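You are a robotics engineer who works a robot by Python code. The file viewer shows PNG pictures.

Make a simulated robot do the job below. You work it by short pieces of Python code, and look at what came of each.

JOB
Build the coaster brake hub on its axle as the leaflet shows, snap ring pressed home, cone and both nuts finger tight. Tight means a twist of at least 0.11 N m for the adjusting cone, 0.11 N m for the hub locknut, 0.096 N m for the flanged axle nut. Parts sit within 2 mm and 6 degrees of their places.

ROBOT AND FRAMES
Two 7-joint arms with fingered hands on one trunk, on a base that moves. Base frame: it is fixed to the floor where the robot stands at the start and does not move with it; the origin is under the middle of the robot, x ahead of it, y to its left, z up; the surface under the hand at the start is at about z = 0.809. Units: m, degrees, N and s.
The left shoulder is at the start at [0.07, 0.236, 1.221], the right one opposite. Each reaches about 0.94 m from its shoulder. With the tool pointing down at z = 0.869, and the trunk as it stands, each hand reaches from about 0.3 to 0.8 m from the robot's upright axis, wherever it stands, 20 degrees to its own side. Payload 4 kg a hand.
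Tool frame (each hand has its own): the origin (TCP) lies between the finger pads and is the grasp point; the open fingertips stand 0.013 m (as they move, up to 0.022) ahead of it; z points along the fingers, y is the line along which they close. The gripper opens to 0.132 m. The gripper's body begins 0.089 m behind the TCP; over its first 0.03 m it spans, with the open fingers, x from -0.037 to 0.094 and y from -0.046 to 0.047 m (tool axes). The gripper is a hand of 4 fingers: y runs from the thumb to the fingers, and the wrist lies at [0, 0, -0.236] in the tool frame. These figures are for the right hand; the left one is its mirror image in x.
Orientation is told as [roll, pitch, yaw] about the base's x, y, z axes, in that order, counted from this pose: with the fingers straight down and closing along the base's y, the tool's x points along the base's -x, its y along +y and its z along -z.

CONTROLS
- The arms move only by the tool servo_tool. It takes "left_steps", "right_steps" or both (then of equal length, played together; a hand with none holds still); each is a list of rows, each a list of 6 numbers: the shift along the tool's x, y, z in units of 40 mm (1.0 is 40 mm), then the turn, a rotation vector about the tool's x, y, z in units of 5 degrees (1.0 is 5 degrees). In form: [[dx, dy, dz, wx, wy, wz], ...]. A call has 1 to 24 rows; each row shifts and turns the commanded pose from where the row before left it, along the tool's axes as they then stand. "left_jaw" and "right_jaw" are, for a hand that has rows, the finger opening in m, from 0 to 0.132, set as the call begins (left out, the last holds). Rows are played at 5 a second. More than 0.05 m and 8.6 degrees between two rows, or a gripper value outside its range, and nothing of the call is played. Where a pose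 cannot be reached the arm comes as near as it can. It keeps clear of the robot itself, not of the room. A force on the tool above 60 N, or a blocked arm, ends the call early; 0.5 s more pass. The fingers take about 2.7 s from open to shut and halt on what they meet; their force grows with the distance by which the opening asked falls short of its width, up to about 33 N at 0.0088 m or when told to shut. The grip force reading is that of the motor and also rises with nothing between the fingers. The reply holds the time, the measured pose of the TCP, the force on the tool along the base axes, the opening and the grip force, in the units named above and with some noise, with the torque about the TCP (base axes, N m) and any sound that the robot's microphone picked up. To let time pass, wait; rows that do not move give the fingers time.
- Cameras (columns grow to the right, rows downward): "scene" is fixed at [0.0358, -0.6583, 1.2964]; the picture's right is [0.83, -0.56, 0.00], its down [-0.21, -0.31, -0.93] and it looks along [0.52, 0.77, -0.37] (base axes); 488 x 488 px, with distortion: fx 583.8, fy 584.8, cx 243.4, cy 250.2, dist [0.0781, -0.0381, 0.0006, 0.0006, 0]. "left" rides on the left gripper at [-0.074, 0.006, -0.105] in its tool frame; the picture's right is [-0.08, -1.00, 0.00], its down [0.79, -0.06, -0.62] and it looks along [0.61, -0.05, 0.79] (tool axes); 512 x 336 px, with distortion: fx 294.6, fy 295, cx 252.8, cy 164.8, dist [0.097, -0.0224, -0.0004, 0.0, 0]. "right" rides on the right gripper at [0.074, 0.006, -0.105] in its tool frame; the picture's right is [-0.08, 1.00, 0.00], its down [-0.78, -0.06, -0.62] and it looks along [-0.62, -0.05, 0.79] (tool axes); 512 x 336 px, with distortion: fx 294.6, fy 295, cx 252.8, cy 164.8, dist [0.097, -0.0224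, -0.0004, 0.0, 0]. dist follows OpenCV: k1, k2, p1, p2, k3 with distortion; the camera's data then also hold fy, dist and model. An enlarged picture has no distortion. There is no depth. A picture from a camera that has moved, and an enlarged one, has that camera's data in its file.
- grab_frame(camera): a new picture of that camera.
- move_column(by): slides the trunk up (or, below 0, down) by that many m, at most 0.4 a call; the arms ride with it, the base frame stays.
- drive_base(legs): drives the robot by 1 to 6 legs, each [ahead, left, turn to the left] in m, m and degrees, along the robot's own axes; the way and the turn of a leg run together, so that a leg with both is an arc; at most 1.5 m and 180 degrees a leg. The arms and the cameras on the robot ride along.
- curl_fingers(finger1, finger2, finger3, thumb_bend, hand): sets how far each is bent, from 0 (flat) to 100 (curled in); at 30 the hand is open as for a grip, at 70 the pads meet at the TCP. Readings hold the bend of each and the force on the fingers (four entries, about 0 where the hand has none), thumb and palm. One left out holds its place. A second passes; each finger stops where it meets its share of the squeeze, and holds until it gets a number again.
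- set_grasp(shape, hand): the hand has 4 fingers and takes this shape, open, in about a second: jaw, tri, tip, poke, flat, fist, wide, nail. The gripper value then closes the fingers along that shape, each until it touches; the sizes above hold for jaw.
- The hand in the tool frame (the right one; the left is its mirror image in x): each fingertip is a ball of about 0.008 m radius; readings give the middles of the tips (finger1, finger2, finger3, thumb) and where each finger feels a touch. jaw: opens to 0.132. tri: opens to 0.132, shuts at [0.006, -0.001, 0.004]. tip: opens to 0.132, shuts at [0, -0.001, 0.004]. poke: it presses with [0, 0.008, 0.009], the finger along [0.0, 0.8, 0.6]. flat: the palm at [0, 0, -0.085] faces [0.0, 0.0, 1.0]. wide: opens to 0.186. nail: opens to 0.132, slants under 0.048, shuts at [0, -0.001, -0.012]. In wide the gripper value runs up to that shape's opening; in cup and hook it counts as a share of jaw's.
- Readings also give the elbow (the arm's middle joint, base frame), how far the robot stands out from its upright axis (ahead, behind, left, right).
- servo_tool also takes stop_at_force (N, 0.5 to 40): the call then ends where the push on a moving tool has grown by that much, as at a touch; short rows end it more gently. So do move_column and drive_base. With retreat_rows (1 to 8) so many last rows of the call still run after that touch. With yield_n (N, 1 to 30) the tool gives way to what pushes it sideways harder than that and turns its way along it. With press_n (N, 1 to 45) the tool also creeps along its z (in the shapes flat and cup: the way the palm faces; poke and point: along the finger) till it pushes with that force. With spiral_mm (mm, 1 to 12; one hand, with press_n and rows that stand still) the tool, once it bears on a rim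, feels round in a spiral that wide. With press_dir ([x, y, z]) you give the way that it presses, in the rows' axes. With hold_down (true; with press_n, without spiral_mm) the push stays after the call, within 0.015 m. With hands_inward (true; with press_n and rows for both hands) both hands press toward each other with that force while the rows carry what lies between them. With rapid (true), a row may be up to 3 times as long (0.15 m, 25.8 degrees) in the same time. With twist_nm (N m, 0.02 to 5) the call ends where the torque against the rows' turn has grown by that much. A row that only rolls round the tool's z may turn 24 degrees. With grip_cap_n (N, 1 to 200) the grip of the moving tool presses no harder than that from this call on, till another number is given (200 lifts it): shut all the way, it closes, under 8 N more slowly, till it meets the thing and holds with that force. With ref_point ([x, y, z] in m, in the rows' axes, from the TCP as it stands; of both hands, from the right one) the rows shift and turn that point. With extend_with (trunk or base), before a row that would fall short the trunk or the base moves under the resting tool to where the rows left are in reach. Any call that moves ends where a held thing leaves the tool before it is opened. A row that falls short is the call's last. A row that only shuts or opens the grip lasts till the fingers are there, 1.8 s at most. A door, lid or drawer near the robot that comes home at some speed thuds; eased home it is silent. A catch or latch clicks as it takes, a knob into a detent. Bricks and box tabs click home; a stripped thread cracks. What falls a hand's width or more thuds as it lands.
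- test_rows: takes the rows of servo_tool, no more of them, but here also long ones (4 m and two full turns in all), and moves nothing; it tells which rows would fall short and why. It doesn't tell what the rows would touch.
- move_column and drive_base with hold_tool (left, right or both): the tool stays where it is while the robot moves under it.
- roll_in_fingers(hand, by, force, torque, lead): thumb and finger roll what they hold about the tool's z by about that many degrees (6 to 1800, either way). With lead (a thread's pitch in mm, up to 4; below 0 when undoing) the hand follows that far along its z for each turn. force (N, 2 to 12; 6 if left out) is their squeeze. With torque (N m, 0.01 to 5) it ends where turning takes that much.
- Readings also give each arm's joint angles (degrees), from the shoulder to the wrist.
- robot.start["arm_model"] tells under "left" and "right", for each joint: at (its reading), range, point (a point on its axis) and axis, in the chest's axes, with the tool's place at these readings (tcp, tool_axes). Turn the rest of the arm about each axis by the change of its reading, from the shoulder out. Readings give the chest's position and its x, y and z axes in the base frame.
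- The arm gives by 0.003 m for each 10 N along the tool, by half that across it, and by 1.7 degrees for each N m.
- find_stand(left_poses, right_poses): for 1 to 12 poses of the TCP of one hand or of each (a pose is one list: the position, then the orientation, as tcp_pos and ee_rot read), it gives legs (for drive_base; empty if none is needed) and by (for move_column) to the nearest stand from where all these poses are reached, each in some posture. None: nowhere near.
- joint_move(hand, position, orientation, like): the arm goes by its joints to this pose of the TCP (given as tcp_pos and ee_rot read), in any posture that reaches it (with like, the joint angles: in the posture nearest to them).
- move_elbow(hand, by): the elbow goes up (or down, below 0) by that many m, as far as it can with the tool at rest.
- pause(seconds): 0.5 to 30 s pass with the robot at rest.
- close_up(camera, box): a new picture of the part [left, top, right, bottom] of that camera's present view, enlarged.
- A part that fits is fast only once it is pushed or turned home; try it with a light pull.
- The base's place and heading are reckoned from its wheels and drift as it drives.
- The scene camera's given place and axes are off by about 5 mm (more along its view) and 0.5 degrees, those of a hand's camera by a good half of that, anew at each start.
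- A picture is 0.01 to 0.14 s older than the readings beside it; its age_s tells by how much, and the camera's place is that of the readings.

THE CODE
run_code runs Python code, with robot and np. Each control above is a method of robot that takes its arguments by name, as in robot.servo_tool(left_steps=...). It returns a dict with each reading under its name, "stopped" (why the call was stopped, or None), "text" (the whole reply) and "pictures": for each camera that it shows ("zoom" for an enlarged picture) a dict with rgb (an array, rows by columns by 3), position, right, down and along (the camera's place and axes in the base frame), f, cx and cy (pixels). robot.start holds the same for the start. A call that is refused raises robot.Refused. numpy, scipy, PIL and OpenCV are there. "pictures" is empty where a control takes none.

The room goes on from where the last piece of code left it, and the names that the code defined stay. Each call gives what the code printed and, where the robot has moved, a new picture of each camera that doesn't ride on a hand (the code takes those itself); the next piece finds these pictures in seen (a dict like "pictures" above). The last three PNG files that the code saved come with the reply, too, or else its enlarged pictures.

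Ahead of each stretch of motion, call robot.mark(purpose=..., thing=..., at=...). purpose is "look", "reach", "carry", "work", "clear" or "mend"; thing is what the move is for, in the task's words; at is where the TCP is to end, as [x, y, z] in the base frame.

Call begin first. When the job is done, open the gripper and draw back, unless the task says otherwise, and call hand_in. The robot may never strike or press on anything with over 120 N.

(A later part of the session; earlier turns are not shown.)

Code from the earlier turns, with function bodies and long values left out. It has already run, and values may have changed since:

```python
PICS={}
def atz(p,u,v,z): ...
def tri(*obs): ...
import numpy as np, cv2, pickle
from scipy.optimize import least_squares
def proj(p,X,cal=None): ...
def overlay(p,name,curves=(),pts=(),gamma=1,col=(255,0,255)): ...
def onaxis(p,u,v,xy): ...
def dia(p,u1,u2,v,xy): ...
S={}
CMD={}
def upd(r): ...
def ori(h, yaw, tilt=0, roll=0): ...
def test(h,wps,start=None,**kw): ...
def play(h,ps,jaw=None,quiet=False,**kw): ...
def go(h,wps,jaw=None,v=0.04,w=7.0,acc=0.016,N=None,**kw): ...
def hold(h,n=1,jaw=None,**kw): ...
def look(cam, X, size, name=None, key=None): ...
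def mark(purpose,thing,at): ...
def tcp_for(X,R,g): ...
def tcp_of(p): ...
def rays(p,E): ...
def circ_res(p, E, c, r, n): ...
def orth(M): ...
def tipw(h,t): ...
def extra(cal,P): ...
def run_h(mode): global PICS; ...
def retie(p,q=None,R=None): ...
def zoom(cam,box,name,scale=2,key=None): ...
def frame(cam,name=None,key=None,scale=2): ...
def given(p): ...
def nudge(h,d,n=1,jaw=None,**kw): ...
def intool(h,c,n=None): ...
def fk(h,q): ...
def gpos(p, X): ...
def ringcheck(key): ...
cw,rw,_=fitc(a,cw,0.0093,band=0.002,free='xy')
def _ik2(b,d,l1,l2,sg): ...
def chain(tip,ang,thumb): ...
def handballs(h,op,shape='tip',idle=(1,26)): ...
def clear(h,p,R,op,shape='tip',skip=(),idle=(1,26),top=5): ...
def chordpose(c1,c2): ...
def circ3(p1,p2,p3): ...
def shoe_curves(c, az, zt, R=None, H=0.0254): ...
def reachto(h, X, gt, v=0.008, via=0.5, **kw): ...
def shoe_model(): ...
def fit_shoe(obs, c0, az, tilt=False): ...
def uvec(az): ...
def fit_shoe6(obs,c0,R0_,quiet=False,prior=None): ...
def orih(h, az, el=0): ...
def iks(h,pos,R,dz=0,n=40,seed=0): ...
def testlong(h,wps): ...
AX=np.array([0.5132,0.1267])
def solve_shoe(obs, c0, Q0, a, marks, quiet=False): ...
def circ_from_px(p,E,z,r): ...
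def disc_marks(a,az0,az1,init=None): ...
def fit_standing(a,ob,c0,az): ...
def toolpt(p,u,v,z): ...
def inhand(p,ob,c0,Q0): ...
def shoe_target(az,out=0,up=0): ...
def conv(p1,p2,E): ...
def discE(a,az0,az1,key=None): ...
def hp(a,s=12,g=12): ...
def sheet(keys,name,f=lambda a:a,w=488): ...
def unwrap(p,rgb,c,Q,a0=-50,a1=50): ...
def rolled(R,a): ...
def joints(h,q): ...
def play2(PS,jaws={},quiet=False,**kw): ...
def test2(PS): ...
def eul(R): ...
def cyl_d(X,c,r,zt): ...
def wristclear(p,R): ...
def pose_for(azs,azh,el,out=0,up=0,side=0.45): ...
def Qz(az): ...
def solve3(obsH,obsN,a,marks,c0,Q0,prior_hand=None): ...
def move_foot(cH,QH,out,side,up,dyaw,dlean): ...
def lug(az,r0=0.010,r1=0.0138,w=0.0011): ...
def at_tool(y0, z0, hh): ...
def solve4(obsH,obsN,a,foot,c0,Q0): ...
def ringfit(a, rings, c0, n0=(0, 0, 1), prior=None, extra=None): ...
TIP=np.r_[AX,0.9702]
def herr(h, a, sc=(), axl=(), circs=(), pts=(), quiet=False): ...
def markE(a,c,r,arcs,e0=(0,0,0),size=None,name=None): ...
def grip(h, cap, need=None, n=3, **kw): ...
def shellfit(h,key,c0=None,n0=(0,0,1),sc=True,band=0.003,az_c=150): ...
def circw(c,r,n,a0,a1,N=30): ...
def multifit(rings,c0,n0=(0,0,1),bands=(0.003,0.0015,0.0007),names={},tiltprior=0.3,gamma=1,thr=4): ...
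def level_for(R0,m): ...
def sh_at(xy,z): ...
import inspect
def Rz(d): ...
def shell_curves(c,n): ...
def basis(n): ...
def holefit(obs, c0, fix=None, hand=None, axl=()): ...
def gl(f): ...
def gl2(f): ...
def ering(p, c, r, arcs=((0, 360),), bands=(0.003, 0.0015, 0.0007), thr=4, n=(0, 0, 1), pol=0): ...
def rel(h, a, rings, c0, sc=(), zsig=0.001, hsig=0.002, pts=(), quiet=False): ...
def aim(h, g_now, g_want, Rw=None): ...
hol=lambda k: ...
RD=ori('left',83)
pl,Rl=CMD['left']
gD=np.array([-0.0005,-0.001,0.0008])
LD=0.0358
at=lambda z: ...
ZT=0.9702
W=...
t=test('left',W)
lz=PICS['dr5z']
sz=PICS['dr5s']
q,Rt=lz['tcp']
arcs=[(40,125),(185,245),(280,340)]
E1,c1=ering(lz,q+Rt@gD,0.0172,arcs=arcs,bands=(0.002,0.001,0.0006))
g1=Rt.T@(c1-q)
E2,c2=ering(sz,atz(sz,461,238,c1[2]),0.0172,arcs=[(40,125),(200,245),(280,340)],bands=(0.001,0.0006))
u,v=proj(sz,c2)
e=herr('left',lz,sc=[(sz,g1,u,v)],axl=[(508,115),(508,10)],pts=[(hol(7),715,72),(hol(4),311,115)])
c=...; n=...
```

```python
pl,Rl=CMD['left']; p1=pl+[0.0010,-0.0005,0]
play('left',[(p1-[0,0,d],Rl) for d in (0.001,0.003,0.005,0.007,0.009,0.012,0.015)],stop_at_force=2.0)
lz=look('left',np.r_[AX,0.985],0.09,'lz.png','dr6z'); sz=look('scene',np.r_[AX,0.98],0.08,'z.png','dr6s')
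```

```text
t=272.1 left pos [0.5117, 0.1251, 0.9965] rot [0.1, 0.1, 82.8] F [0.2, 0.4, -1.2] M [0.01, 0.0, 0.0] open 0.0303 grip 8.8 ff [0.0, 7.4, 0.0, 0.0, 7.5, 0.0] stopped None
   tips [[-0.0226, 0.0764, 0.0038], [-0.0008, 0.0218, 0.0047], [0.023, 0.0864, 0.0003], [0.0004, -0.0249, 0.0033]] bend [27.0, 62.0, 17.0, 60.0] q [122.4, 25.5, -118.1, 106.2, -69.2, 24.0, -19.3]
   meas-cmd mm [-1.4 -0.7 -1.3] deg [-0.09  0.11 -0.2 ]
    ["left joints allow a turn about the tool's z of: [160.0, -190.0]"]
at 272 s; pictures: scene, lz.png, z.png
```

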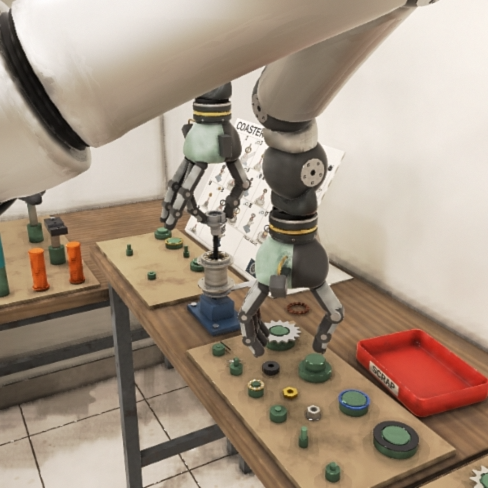

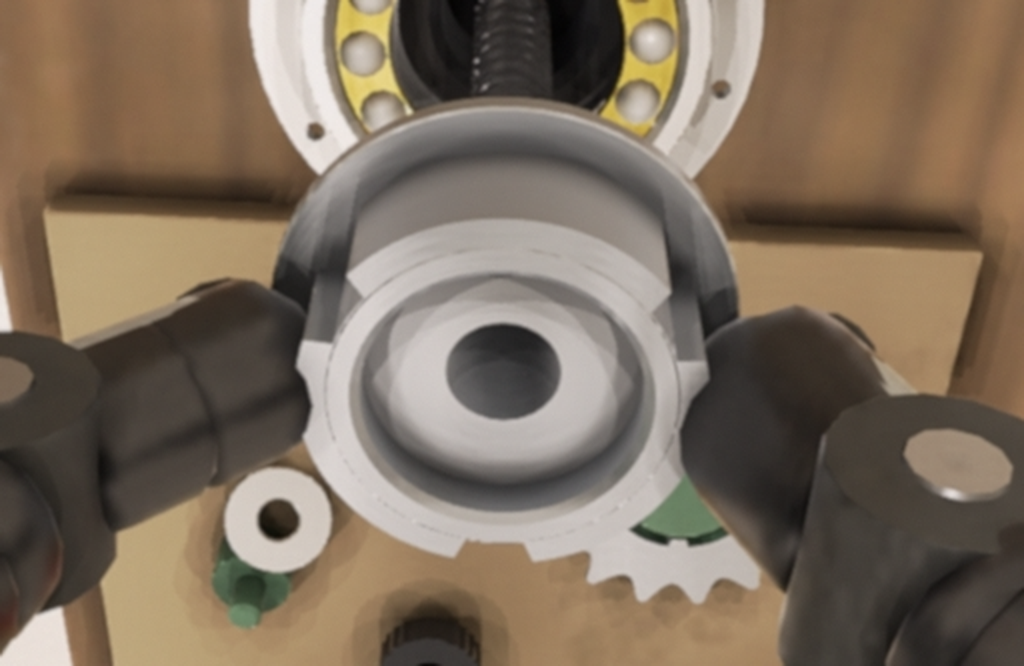

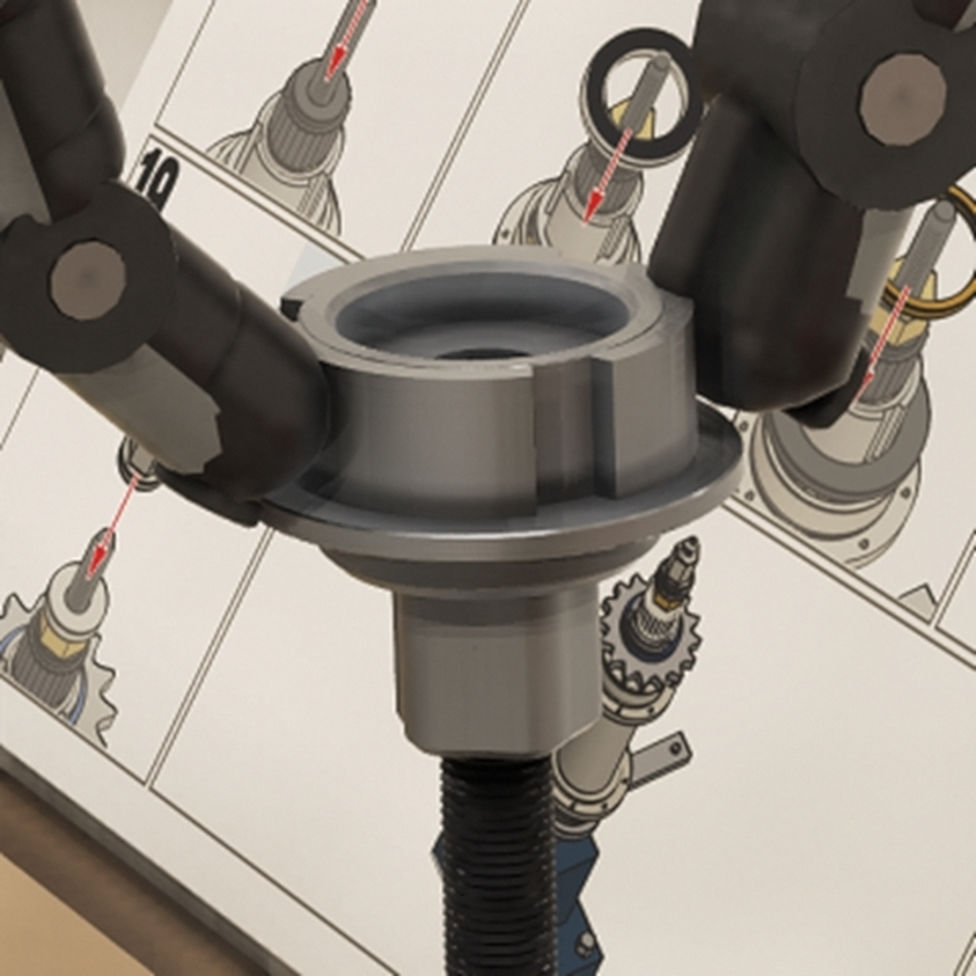

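```python
pl,Rl=CMD['left']; p1=pl+[0.0002,0,0]
ds=[0.004,0.009,0.014,0.019,0.024,0.029,0.034,0.039,0.044,0.048,0.052,0.055,0.058,0.060,0.062,0.064,0.066]
play('left',[(p1-[0,0,d],Rl) for d in ds],stop_at_force=3.0)
lz=look('left',np.r_[AX,0.928],0.09,'lz.png','dr7z'); sz=look('scene',np.r_[AX,0.93],0.09,'z.png','dr7s')
```

```text
t=276.1 left pos [0.5115, 0.1243, 0.9346] rot [0.1, 0.1, 82.8] F [-0.3, -0.4, 0.5] M [0.04, 0.0, -0.02] open 0.0306 grip 9.2 ff [0.1, 8.7, 0.0, 0.0, 8.9, 0.1] stopped stopped in row 17 (left hand): the force on the tool changed by as much as was asked; the commanded pose now lies on the row's line, as far along as the tool got
   tips [[-0.0226, 0.0764, 0.0038], [0.0013, 0.0212, 0.0056], [0.023, 0.0864, 0.0003], [0.0004, -0.0249, 0.0033]] bend [27.0, 62.0, 17.0, 60.0] q [116.1, 24.9, -121.1, 106.2, -64.8, 17.2, -18.6]
   meas-cmd mm [0. 0. 0.] deg [0. 0. 0.]
    ["left joints allow a turn about the tool's z of: [160.0, -190.0]", "stopped in row 17 (left hand): the force on the tool changed by as much as was asked; the commanded pose now lies on the row's line, as far along as the tool got"]
at 276 s; pictures: scene, lz.png, z.png
```

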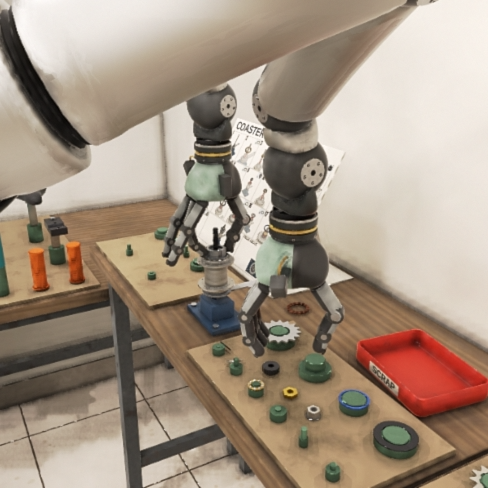

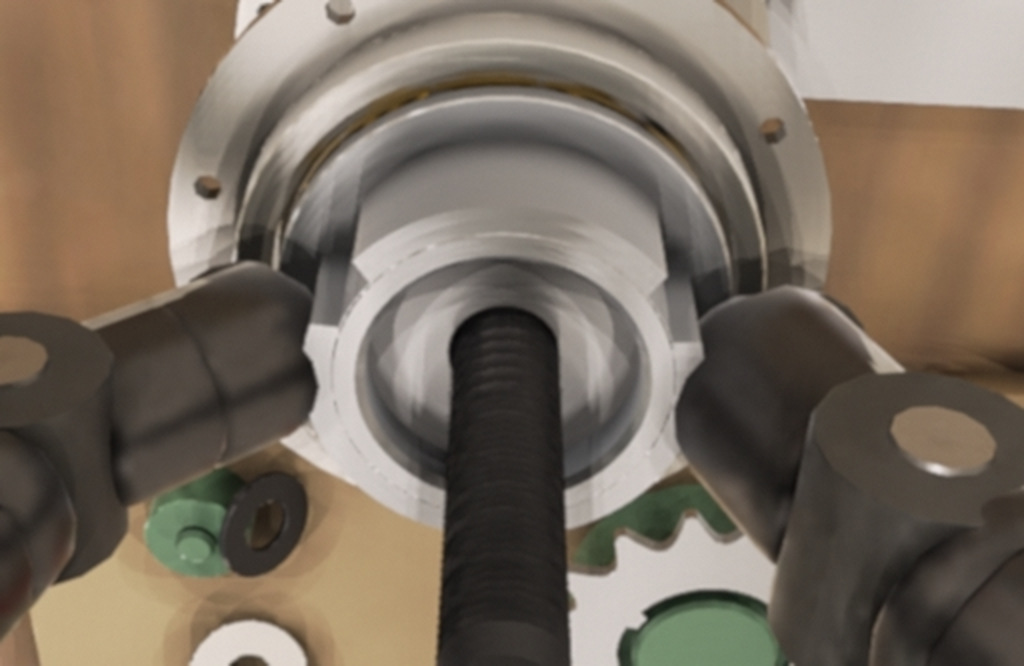

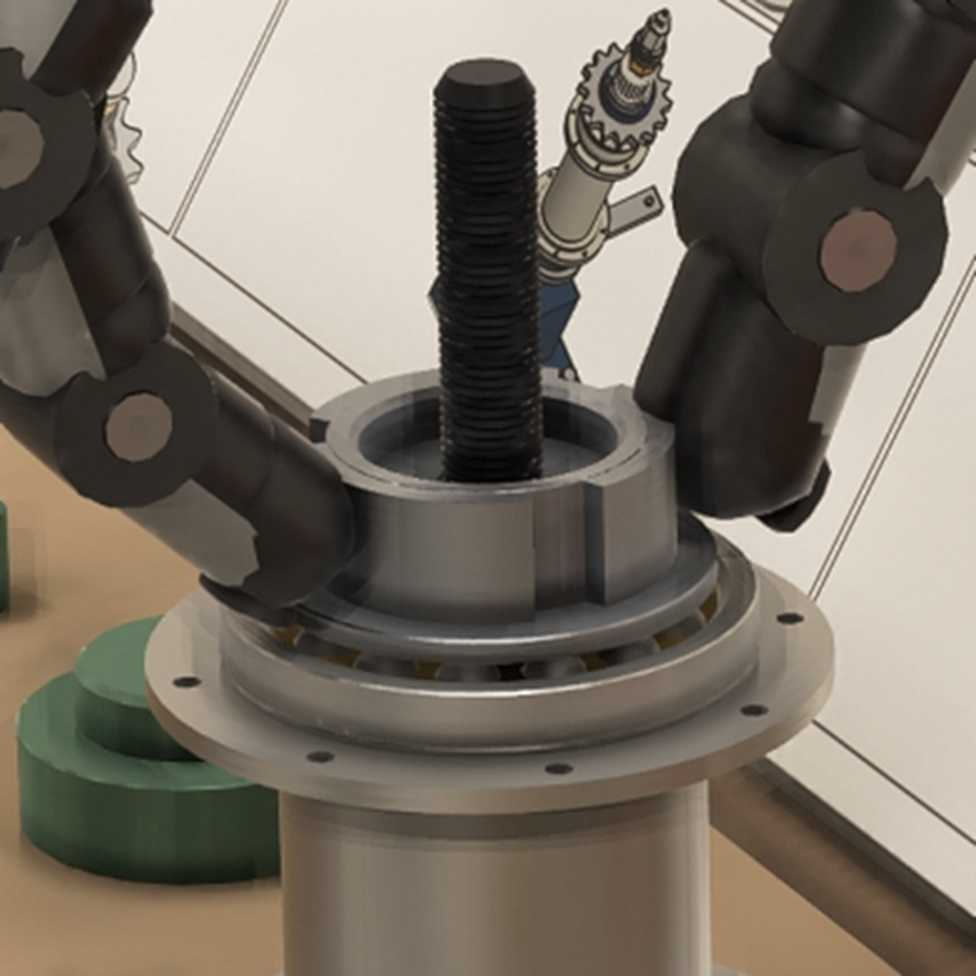

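```python
pl,Rl=CMD['left']
mark('clear','driver',[0.49,0.31,0.95])
hold('left',1,jaw=0.05)
go('left',[(pl+[0,0,0.02],Rl,0.012),(np.array([0.51,0.20,0.96]),Rl,0.03),(np.array([0.49,0.31,0.95]),ori('left',83))])
sz=look('scene',np.r_[AX,0.93],0.09,'z.png','dr8s'); r=frame('right','r.png','rw1')
SR=np.array([0.435,-0.103,0.824]); look('scene',SR+[0.01,0.03,0],0.14,'z2.png','sr0s')
```

```text
t=278.5 left pos [0.5123, 0.1263, 0.935] rot [0.1, 0.1, 82.8] F [0.4, 1.1, 0.5] M [-0.01, 0.02, -0.03] open 0.0499 grip 0.1 ff [0.0, 0.0, 0.0, 0.0, 0.1, 0.1] stopped None
   tips [[-0.0238, 0.0952, -0.0062], [0.0003, 0.0318, 0.0049], [0.0229, 0.1009, -0.0097], [0.0001, -0.0345, 0.0032]] bend [7.0, 55.0, 2.0, 55.0] q [116.0, 25.0, -121.1, 106.1, -64.7, 17.1, -18.7]
   meas-cmd mm [0.8 2.  0.4] deg [0. 0. 0.]
    ["left joints allow a turn about the tool's z of: [160.0, -190.0]"]
t=280.8 left pos [0.492, 0.3137, 0.9514] rot [-0.4, 0.0, 82.7] F [-0.9, -0.4, 0.3] M [-0.01, 0.0, -0.03] open 0.0499 grip 0.1 ff [0.0, 0.0, 0.1, 0.0, 0.0, 0.1] stopped None
   tips [[-0.0229, 0.099, -0.0089], [0.0003, 0.0318, 0.0049], [0.0229, 0.1009, -0.0097], [0.0001, -0.0345, 0.0032]] bend [4.0, 55.0, 2.0, 55.0] q [125.5, 50.9, -130.9, 112.3, -70.5, 15.0, -41.1]
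   meas-cmd mm [2.  3.7 1.4] deg [-0.05 -0.4  -0.3 ]
    ["left joints allow a turn about the tool's z of: [130.0, -210.0]"]
at 281 s; pictures: scene, z.png, r.png, z2.png
```

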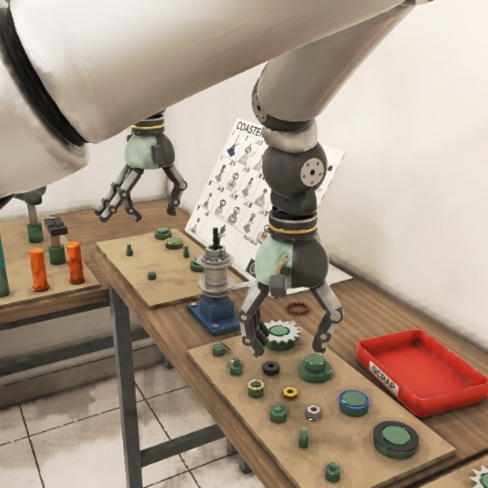

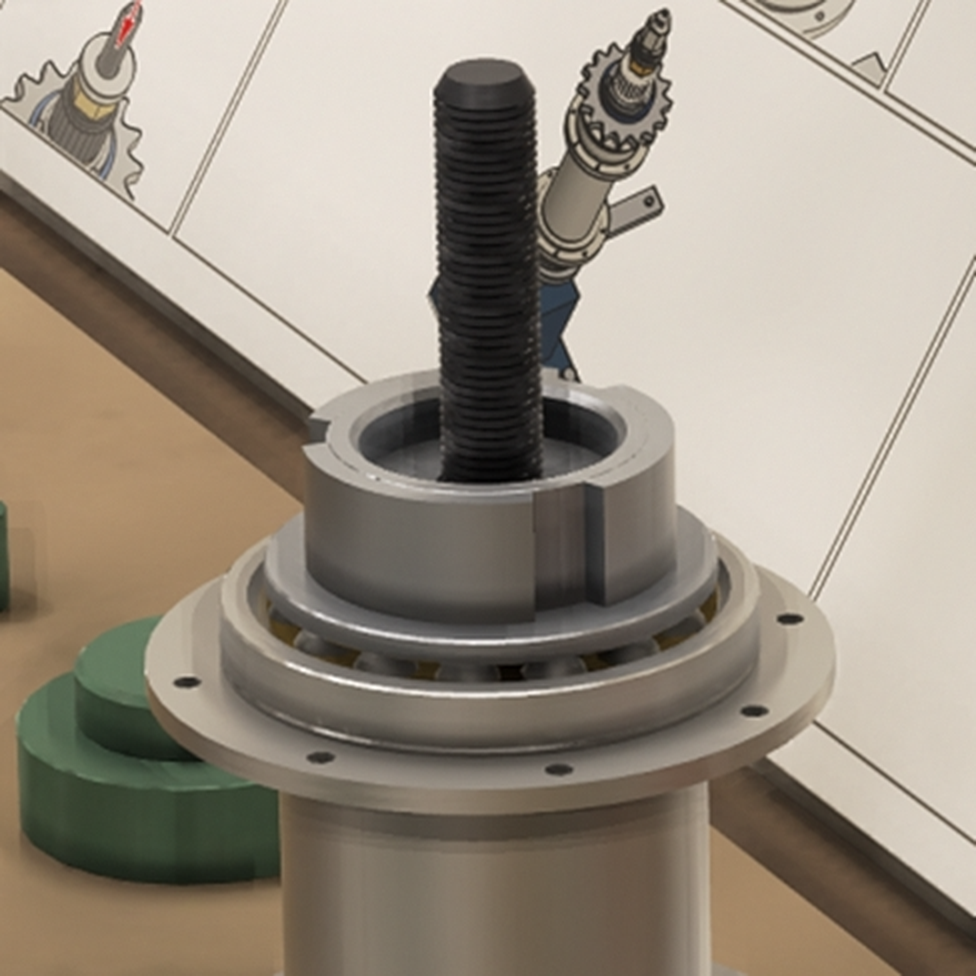

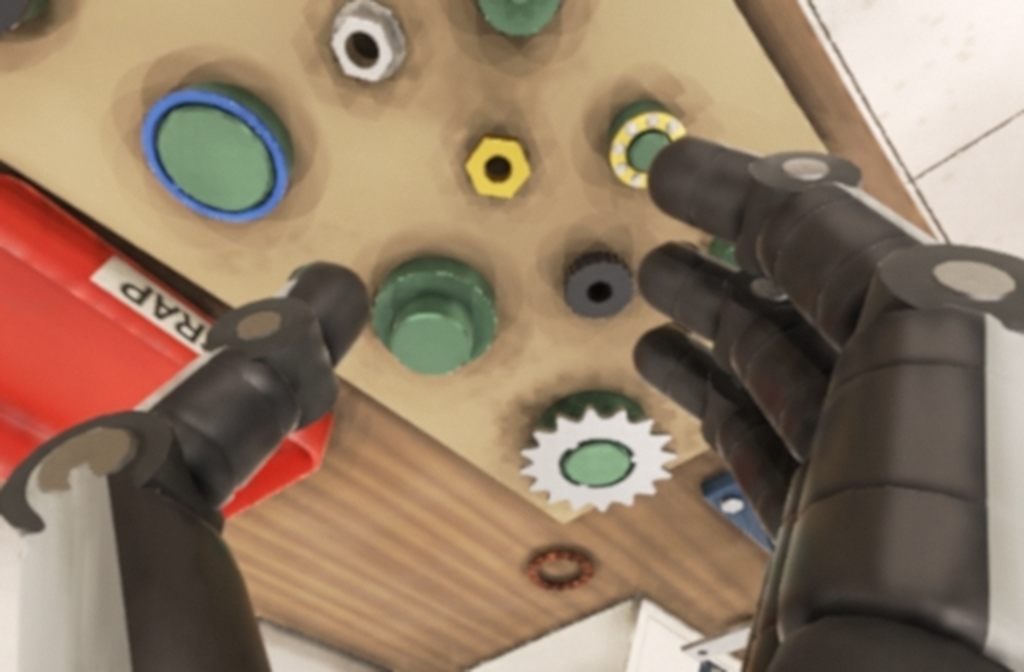

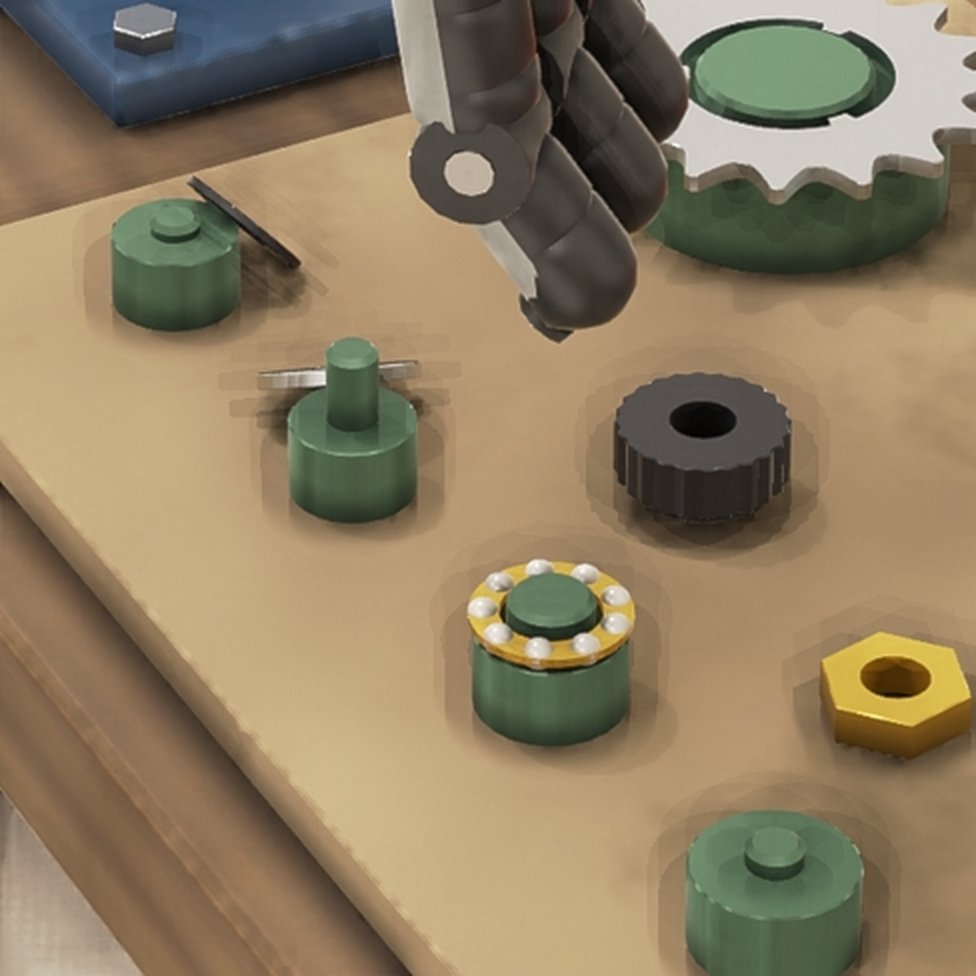

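```python
sz=PICS['dr8s']; E2,c2=ering(sz,np.r_[AX,0.9345],0.0172,arcs=[(40,125),(160,245),(280,365)],bands=(0.001,0.0006)); u,v=proj(sz,c2); print(onaxis(sz,u,v))
z0=PICS['sr0s']; rw=PICS['rw1']
for nm,uv,uv2 in (('small ret',(551,611),(648,150)),('cone',(703,418),(599,291)),('locknut',(896,677),(498,167))):
    print(nm,tri([(z0,*uv),(rw,*uv2)]))
```

```text
Traceback (most recent call last):
  File "code219", line 1, in <module>
    sz=PICS['dr8s']; E2,c2=ering(sz,np.r_[AX,0.9345],0.0172,arcs=[(40,125),(160,245),(280,365)],bands=(0.001,0.0006)); u,v=proj(sz,c2); print(onaxis(sz,u,v))
                                                                                                                                              ~~~~~~^^^^^^^^
TypeError: onaxis() missing 1 required positional argument: 'xy'
at 281 s; pictures: none, as the robot has not moved
```

```python
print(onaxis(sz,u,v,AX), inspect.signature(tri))
z0=PICS['sr0s']; rw=PICS['rw1']
for nm,uv,uv2 in (('small ret',(551,611),(648,150)),('cone',(703,418),(599,291)),('locknut',(896,677),(498,167))):
    print(nm,tri([(z0,*uv),(rw,*uv2)]),atz(z0,*uv,0.8252))
```

```text
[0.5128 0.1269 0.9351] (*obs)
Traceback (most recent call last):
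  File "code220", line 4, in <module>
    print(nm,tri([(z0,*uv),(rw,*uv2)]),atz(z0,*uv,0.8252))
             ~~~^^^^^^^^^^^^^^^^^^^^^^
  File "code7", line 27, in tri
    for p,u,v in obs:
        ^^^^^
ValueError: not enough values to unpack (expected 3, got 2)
at 281 s; pictures: none, as the robot has not moved
```

```python
ZDR=0.9351
for nm,uv,uv2 in (('small ret',(551,611),(648,150)),('cone',(703,418),(599,291)),('locknut',(896,677),(498,167))):
    print(nm,tri((z0,*uv),(rw,*uv2)),atz(z0,*uv,0.8252))
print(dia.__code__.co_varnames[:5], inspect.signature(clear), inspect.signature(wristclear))
```

```text
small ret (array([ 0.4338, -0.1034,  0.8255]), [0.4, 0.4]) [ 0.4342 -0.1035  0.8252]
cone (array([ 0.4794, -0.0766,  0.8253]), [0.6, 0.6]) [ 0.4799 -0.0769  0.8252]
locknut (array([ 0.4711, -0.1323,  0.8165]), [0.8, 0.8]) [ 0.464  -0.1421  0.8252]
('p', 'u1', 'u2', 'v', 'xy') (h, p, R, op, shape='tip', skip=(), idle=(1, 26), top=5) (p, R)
at 281 s; pictures: none, as the robot has not moved
```

```python
SR=np.array([0.4342,-0.1035,0.8252]); RR=ori('right',45)
mark('reach','small ball retainer',SR+[0,0,0.005])
upd(robot.set_grasp(shape='tip',hand='right'))
go('right',[(SR+[0.003,-0.003,0.045],RR,0.012),(SR+[0,0,0.026],RR)],jaw=0.036,v=0.02)
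rz=look('right',SR,0.06,'rz.png','sr1z'); sz=look('scene',SR+[0,0,0.012],0.08,'z.png','sr1s')
```

```text
t=283.2 right pos [0.4356, -0.1028, 0.849] rot [-0.2, 0.0, 45.2] F [-1.9, 1.1, 0.2] M [0.0, -0.01, -0.02] open 0.0659 grip 0.0 ff [0.1, 0.0, 0.1, 0.1, 0.0, 0.0] stopped None
   tips [[0.0231, 0.1019, -0.012], [-0.0002, 0.0331, 0.0061], [-0.0235, 0.102, -0.0123], [-0.0002, -0.0476, 0.0043]] bend [1.0, 55.0, 2.0, 46.0] q [110.3, 20.7, -127.0, 117.5, -55.7, 3.8, 46.7]
   meas-cmd mm [ 1.4  0.7 -2.2] deg [-0.14 -0.14  0.2 ]
    ["right joints allow a turn about the tool's z of: [130.0, -220.0]"]
at 284 s; pictures: scene, rz.png, z.png
```

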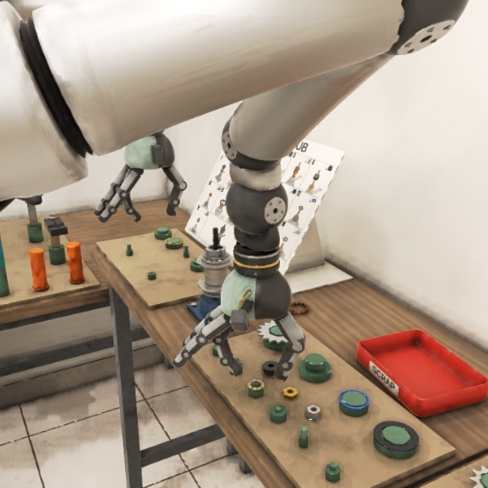

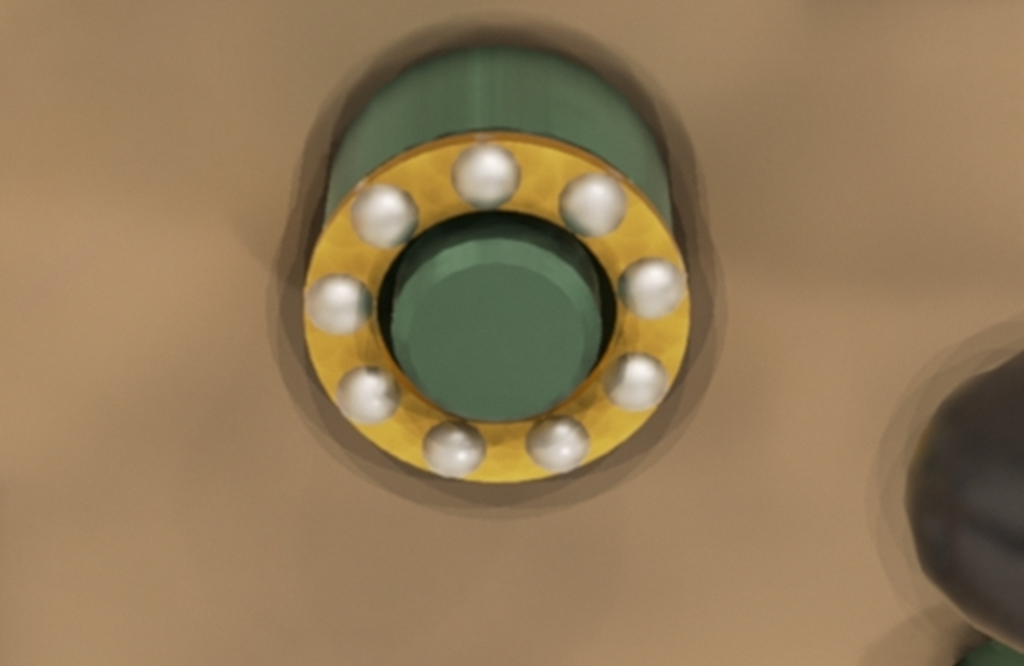

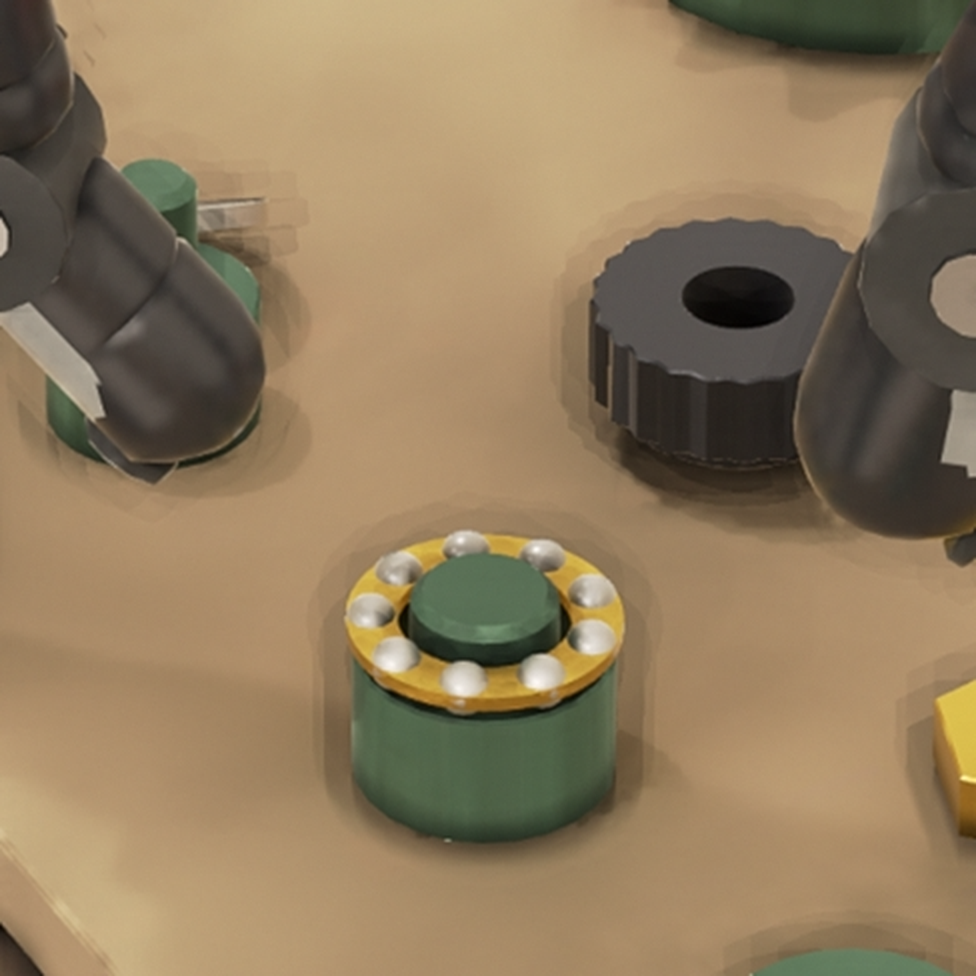

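```python
rz=PICS['sr1z']; sz=PICS['sr1s']; q,Rt=rz['tcp']
E1,c1=ering(rz,atz(rz,497,310,0.825),0.01175,arcs=[(-60,150)],bands=(0.001,0.0006)); print(c1,len(E1),Rt.T@(c1-q)*1000)
E2,c2=ering(sz,atz(sz,485,617,0.825),0.01175,arcs=[(-40,150)],bands=(0.001,0.0006)); print(c2,len(E2))
overlay(rz,'o1.png',[circw(c1,0.01175,(0,0,1),0,360,72),circw(c1,0.0072,(0,0,1),0,360,36)])
overlay(sz,'o2.png',[circw(c2,0.01175,(0,0,1),0,360,72)]+[circw(q+Rt@np.array(g_),r,sz['along'],0,360,36) for g_,r in (((-0.0002,0.026,0.0055),0.008),((-0.0002,-0.036,0.004),0.0095))])
c,e,g=rel('right',rz,[(rz,E1,0.01175,0),(sz,E2,0.01175,0)],SR)
```

```text
[ 0.4363 -0.1028  0.8204] 30 [-0.489  -0.414  28.6175]
[ 0.4441 -0.0896  0.8135] 30
part [ 0.4354 -0.1018  0.8237] hand err [-0.7  1.2  3. ] in tool [-0.3 -0.4 28.3] chi 16.2
at 284 s; pictures: o1.png, o2.png
```

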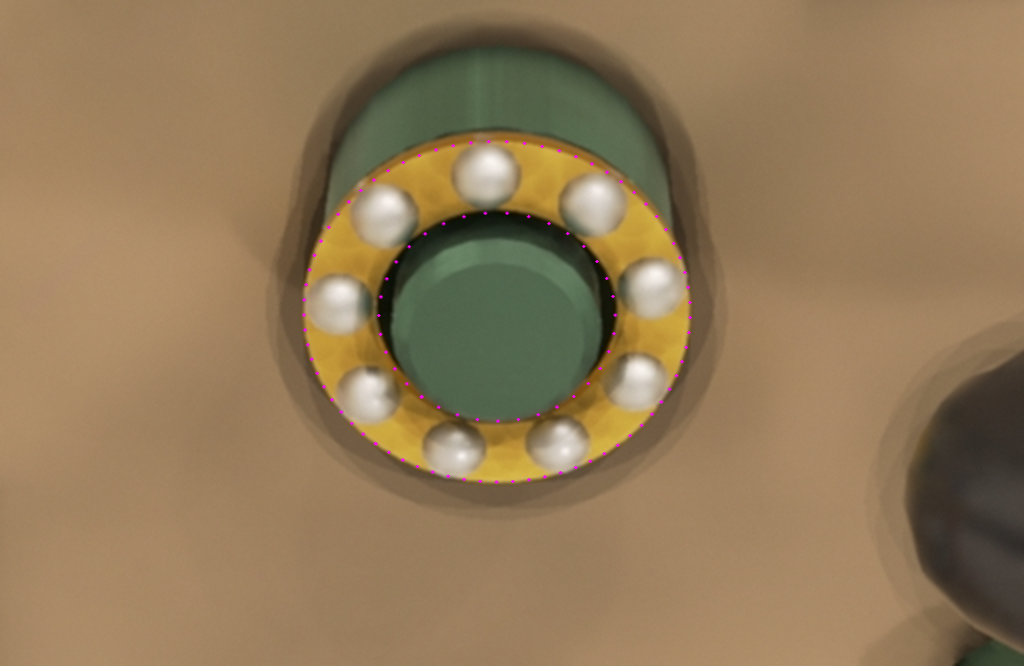

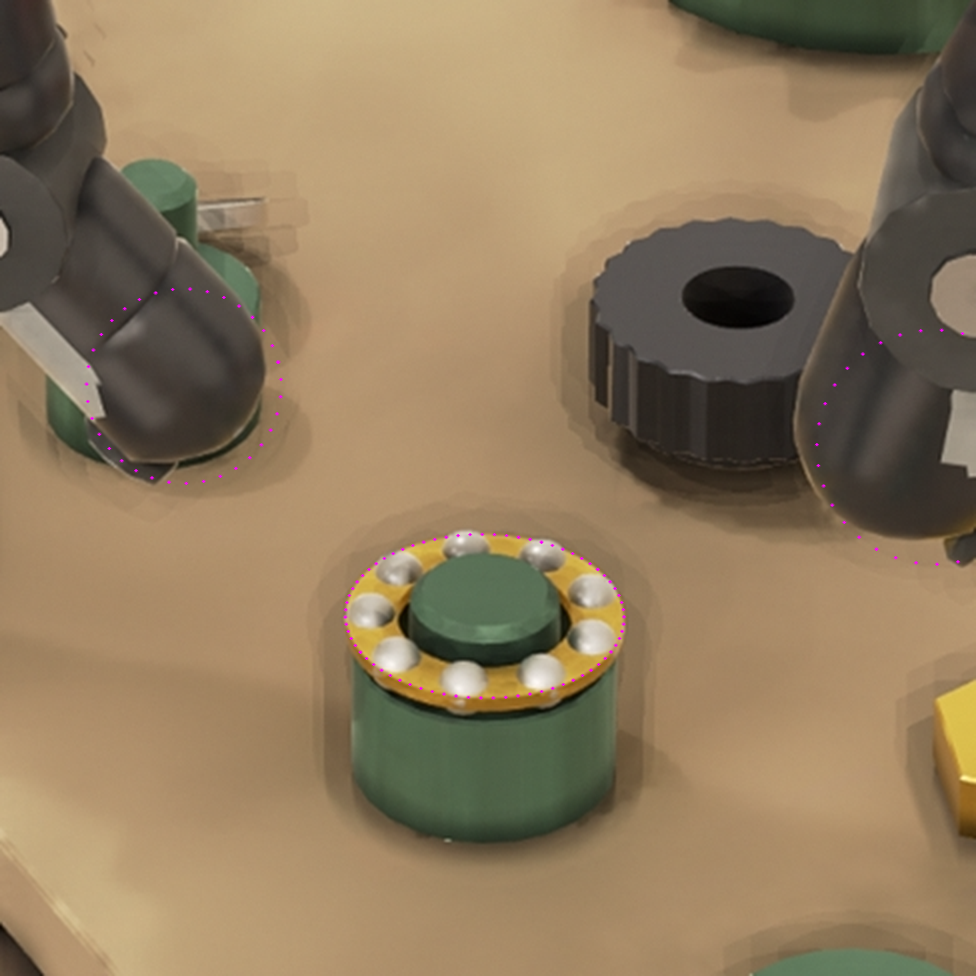

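```python
def rel2(h,a,rings,c0,r0,sc=(),zsig=0.001,hsig=0.002,rsig=0.0005,ysig=0.0003):
    # as rel, with a common radius (rings: pic,pixels,factor,depth) and the tips' y a little free
    q,Rt=a['tcp']; c0=np.array(c0,float); hp=[p for p in [a]+[r[0] for r in rings] if p['cam']==h]
    def f(x):
        for p in hp: p['dp']=np.r_[0,0,0,x[3:6]/1000]
        c=c0+x[:3]/1000; r=[]
        for p,E,k,d in rings: r.append(circ_res(p,np.array(E,float),c-[0,0,d],k*(r0+x[6]/1000),(0,0,1))*1000*np.sqrt(min(1,12/len(E)))/0.1)
        for i,(p,g,u,v) in enumerate(sc):
            X=q+x[3:6]/1000+Rt@(np.array(g)+[0,x[7+i]/1000,0]); r.append((proj(p,X)-[u,v])*np.linalg.norm(X-p['position'])/(p['f']*p['scale'])*1000/0.4)
        r.append([x[2]/(zsig*1000),x[6]/(rsig*1000)]); r.append(x[3:6]/(hsig*1000)); r.append(x[7:]/(ysig*1000)); return np.concatenate(r)
    s=least_squares(f,np.zeros(7+len(sc)),loss='soft_l1'); f(s.x); c=c0+s.x[:3]/1000; e=s.x[3:6]/1000; g=Rt.T@(c-q-e)
    print('part',c.round(4),'r',round(r0*1000+s.x[6],2),'hand err',s.x[3:6].round(1),'in tool',(g*1000).round(1),'chi',round(2*s.cost,1)); return c,e,g,r0+s.x[6]/1000
c,e,g,rS=rel2('right',rz,[(rz,E1,1,0),(sz,E2,1,0)],SR,0.0116,sc=[(sz,(-0.0002,0.026,0.0055),167,365),(sz,(-0.0002,-0.036,0.004),912,421)],ysig=0.004)
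gR2=np.array([0,0,0.0046]); pg=aim('right',g,gR2); pr,Rr=CMD['right']; print((pg-pr)*1000)
```

```text
part [ 0.4346 -0.1029  0.825 ] r 11.48 hand err [-0.4  1.   1.6] in tool [ 1.2 -0.3 25.6] chi 12.4
[ -0.5979  -1.1171 -20.9987]
at 284 s; pictures: none, as the robot has not moved
```

```python
go('right',[(pg+[0,0,0.010],Rr,0.004),(pg,Rr)],v=0.007,jaw=0.033)
rz=look('right',c,0.06,'rz.png','sr2z'); sz=look('scene',c+[0,0,0.005],0.08,'z.png','sr2s'); q,Rt=rz['tcp']
E1,c1=ering(rz,q+Rt@gR2,rS,arcs=[(-60,150)],bands=(0.002,0.001,0.0006)); print(len(E1),Rt.T@(c1-q)*1000)
```

```text
t=285.0 right pos [0.4352, -0.1042, 0.829] rot [-0.2, 0.0, 45.2] F [0.6, 0.2, -0.2] M [-0.04, 0.04, -0.01] open 0.0326 grip 0.1 ff [0.0, 0.1, 0.0, 0.1, 0.1, 0.0] stopped None
   tips [[0.0228, 0.0986, -0.0075], [-0.0001, 0.0228, 0.0054], [-0.0226, 0.097, -0.0087], [-0.0006, -0.0267, 0.0045]] bend [5.0, 60.0, 5.0, 60.0] q [107.6, 20.4, -128.2, 116.1, -54.6, 1.4, 45.5]
   meas-cmd mm [ 1.6  0.4 -1.2] deg [-0.14 -0.14  0.2 ]
    ["right joints allow a turn about the tool's z of: [130.0, -220.0]"]
30 [-0.4312  1.4399  4.052 ]
at 285 s; pictures: scene, rz.png, z.png
```

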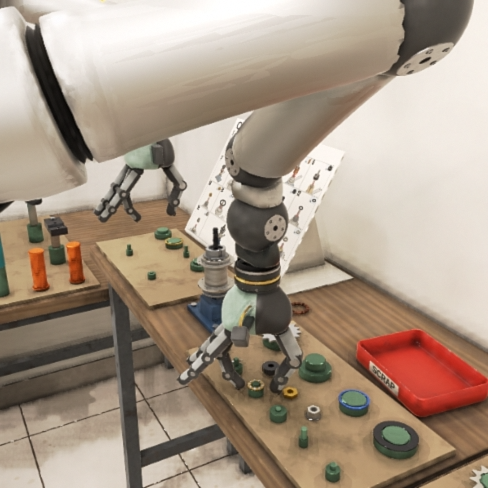

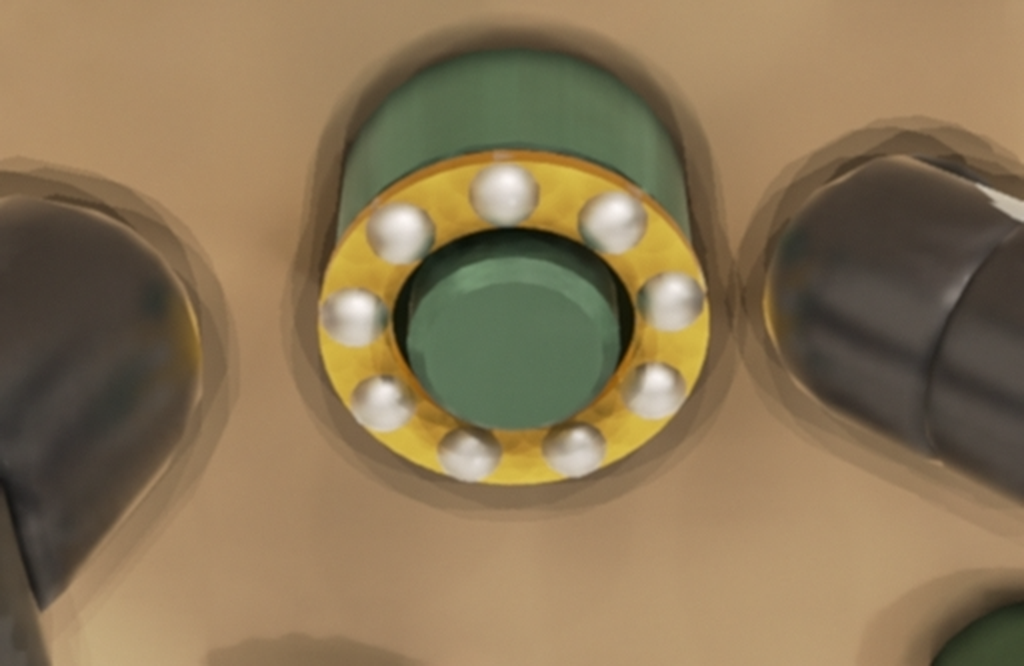

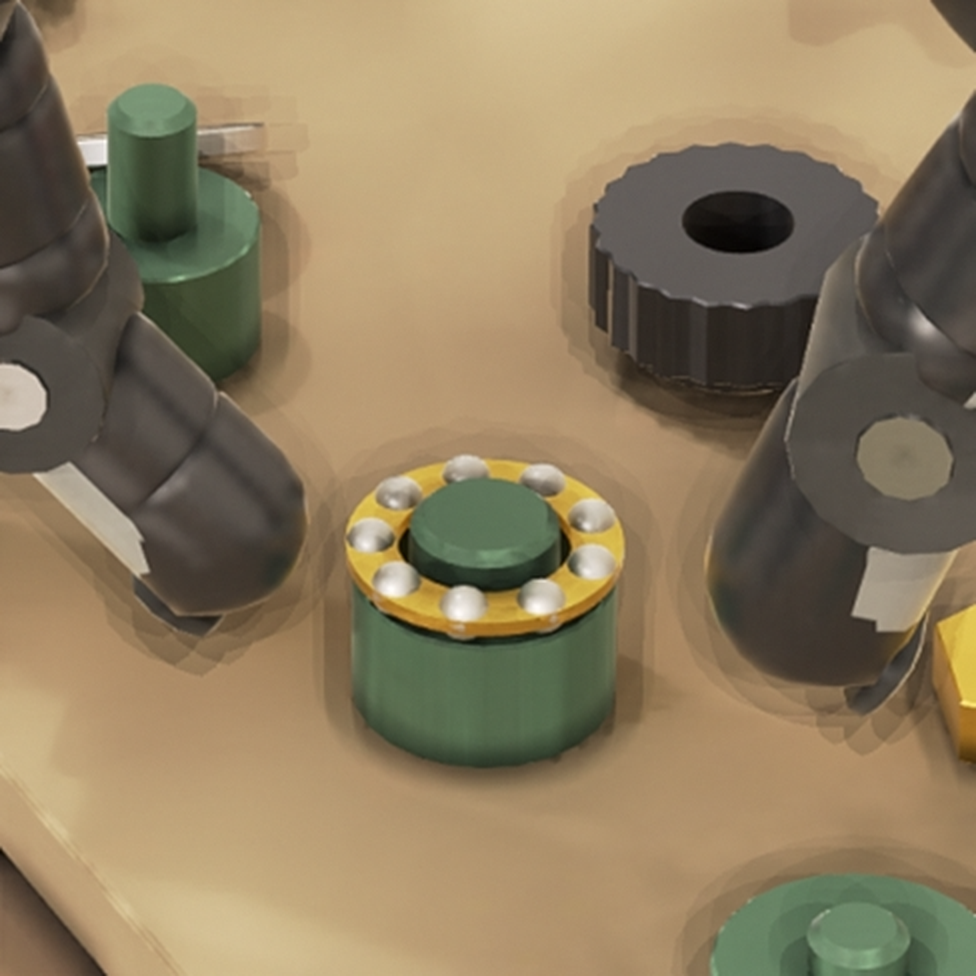

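```python
pr,Rr=CMD['right']; p1=pr+Rr@np.array([-0.0003,0.0015,-0.0005])
play('right',[(p1,Rr)]*3,jaw=0.0,grip_cap_n=5)
ff=S['right_finger forces']
if not(ff[1]>3 and ff[4]>3): hold('right',3)
print(S.get('right_touch'))
rz=look('right',c,0.06,'rz.png','sr3z'); sz=look('scene',c+[0,0,0.005],0.08,'z.png','sr3s')
```

```text
t=286.1 right pos [0.4342, -0.103, 0.8307] rot [-0.2, 0.0, 45.2] F [0.3, 0.4, -0.3] M [-0.02, 0.03, -0.02] open 0.0188 grip 5.1 ff [0.0, 4.1, 0.0, 0.1, 4.1, 0.0] stopped None
   tips [[0.0229, 0.0993, -0.0089], [-0.0003, 0.0182, 0.0051], [-0.0226, 0.0993, -0.0089], [-0.0003, -0.019, 0.0042]] bend [4.0, 64.0, 4.0, 65.0] q [108.5, 19.8, -129.0, 116.4, -53.7, 1.9, 46.2]
   meas-cmd mm [ 1.4  0.3 -0. ] deg [-0.14 -0.14  0.2 ]
    ["right joints allow a turn about the tool's z of: [130.0, -220.0]"]
[None, [-0.0002, 0.0122, 0.0054], None, [-0.0003, -0.0109, 0.0051]]
at 286 s; pictures: scene, rz.png, z.png
```

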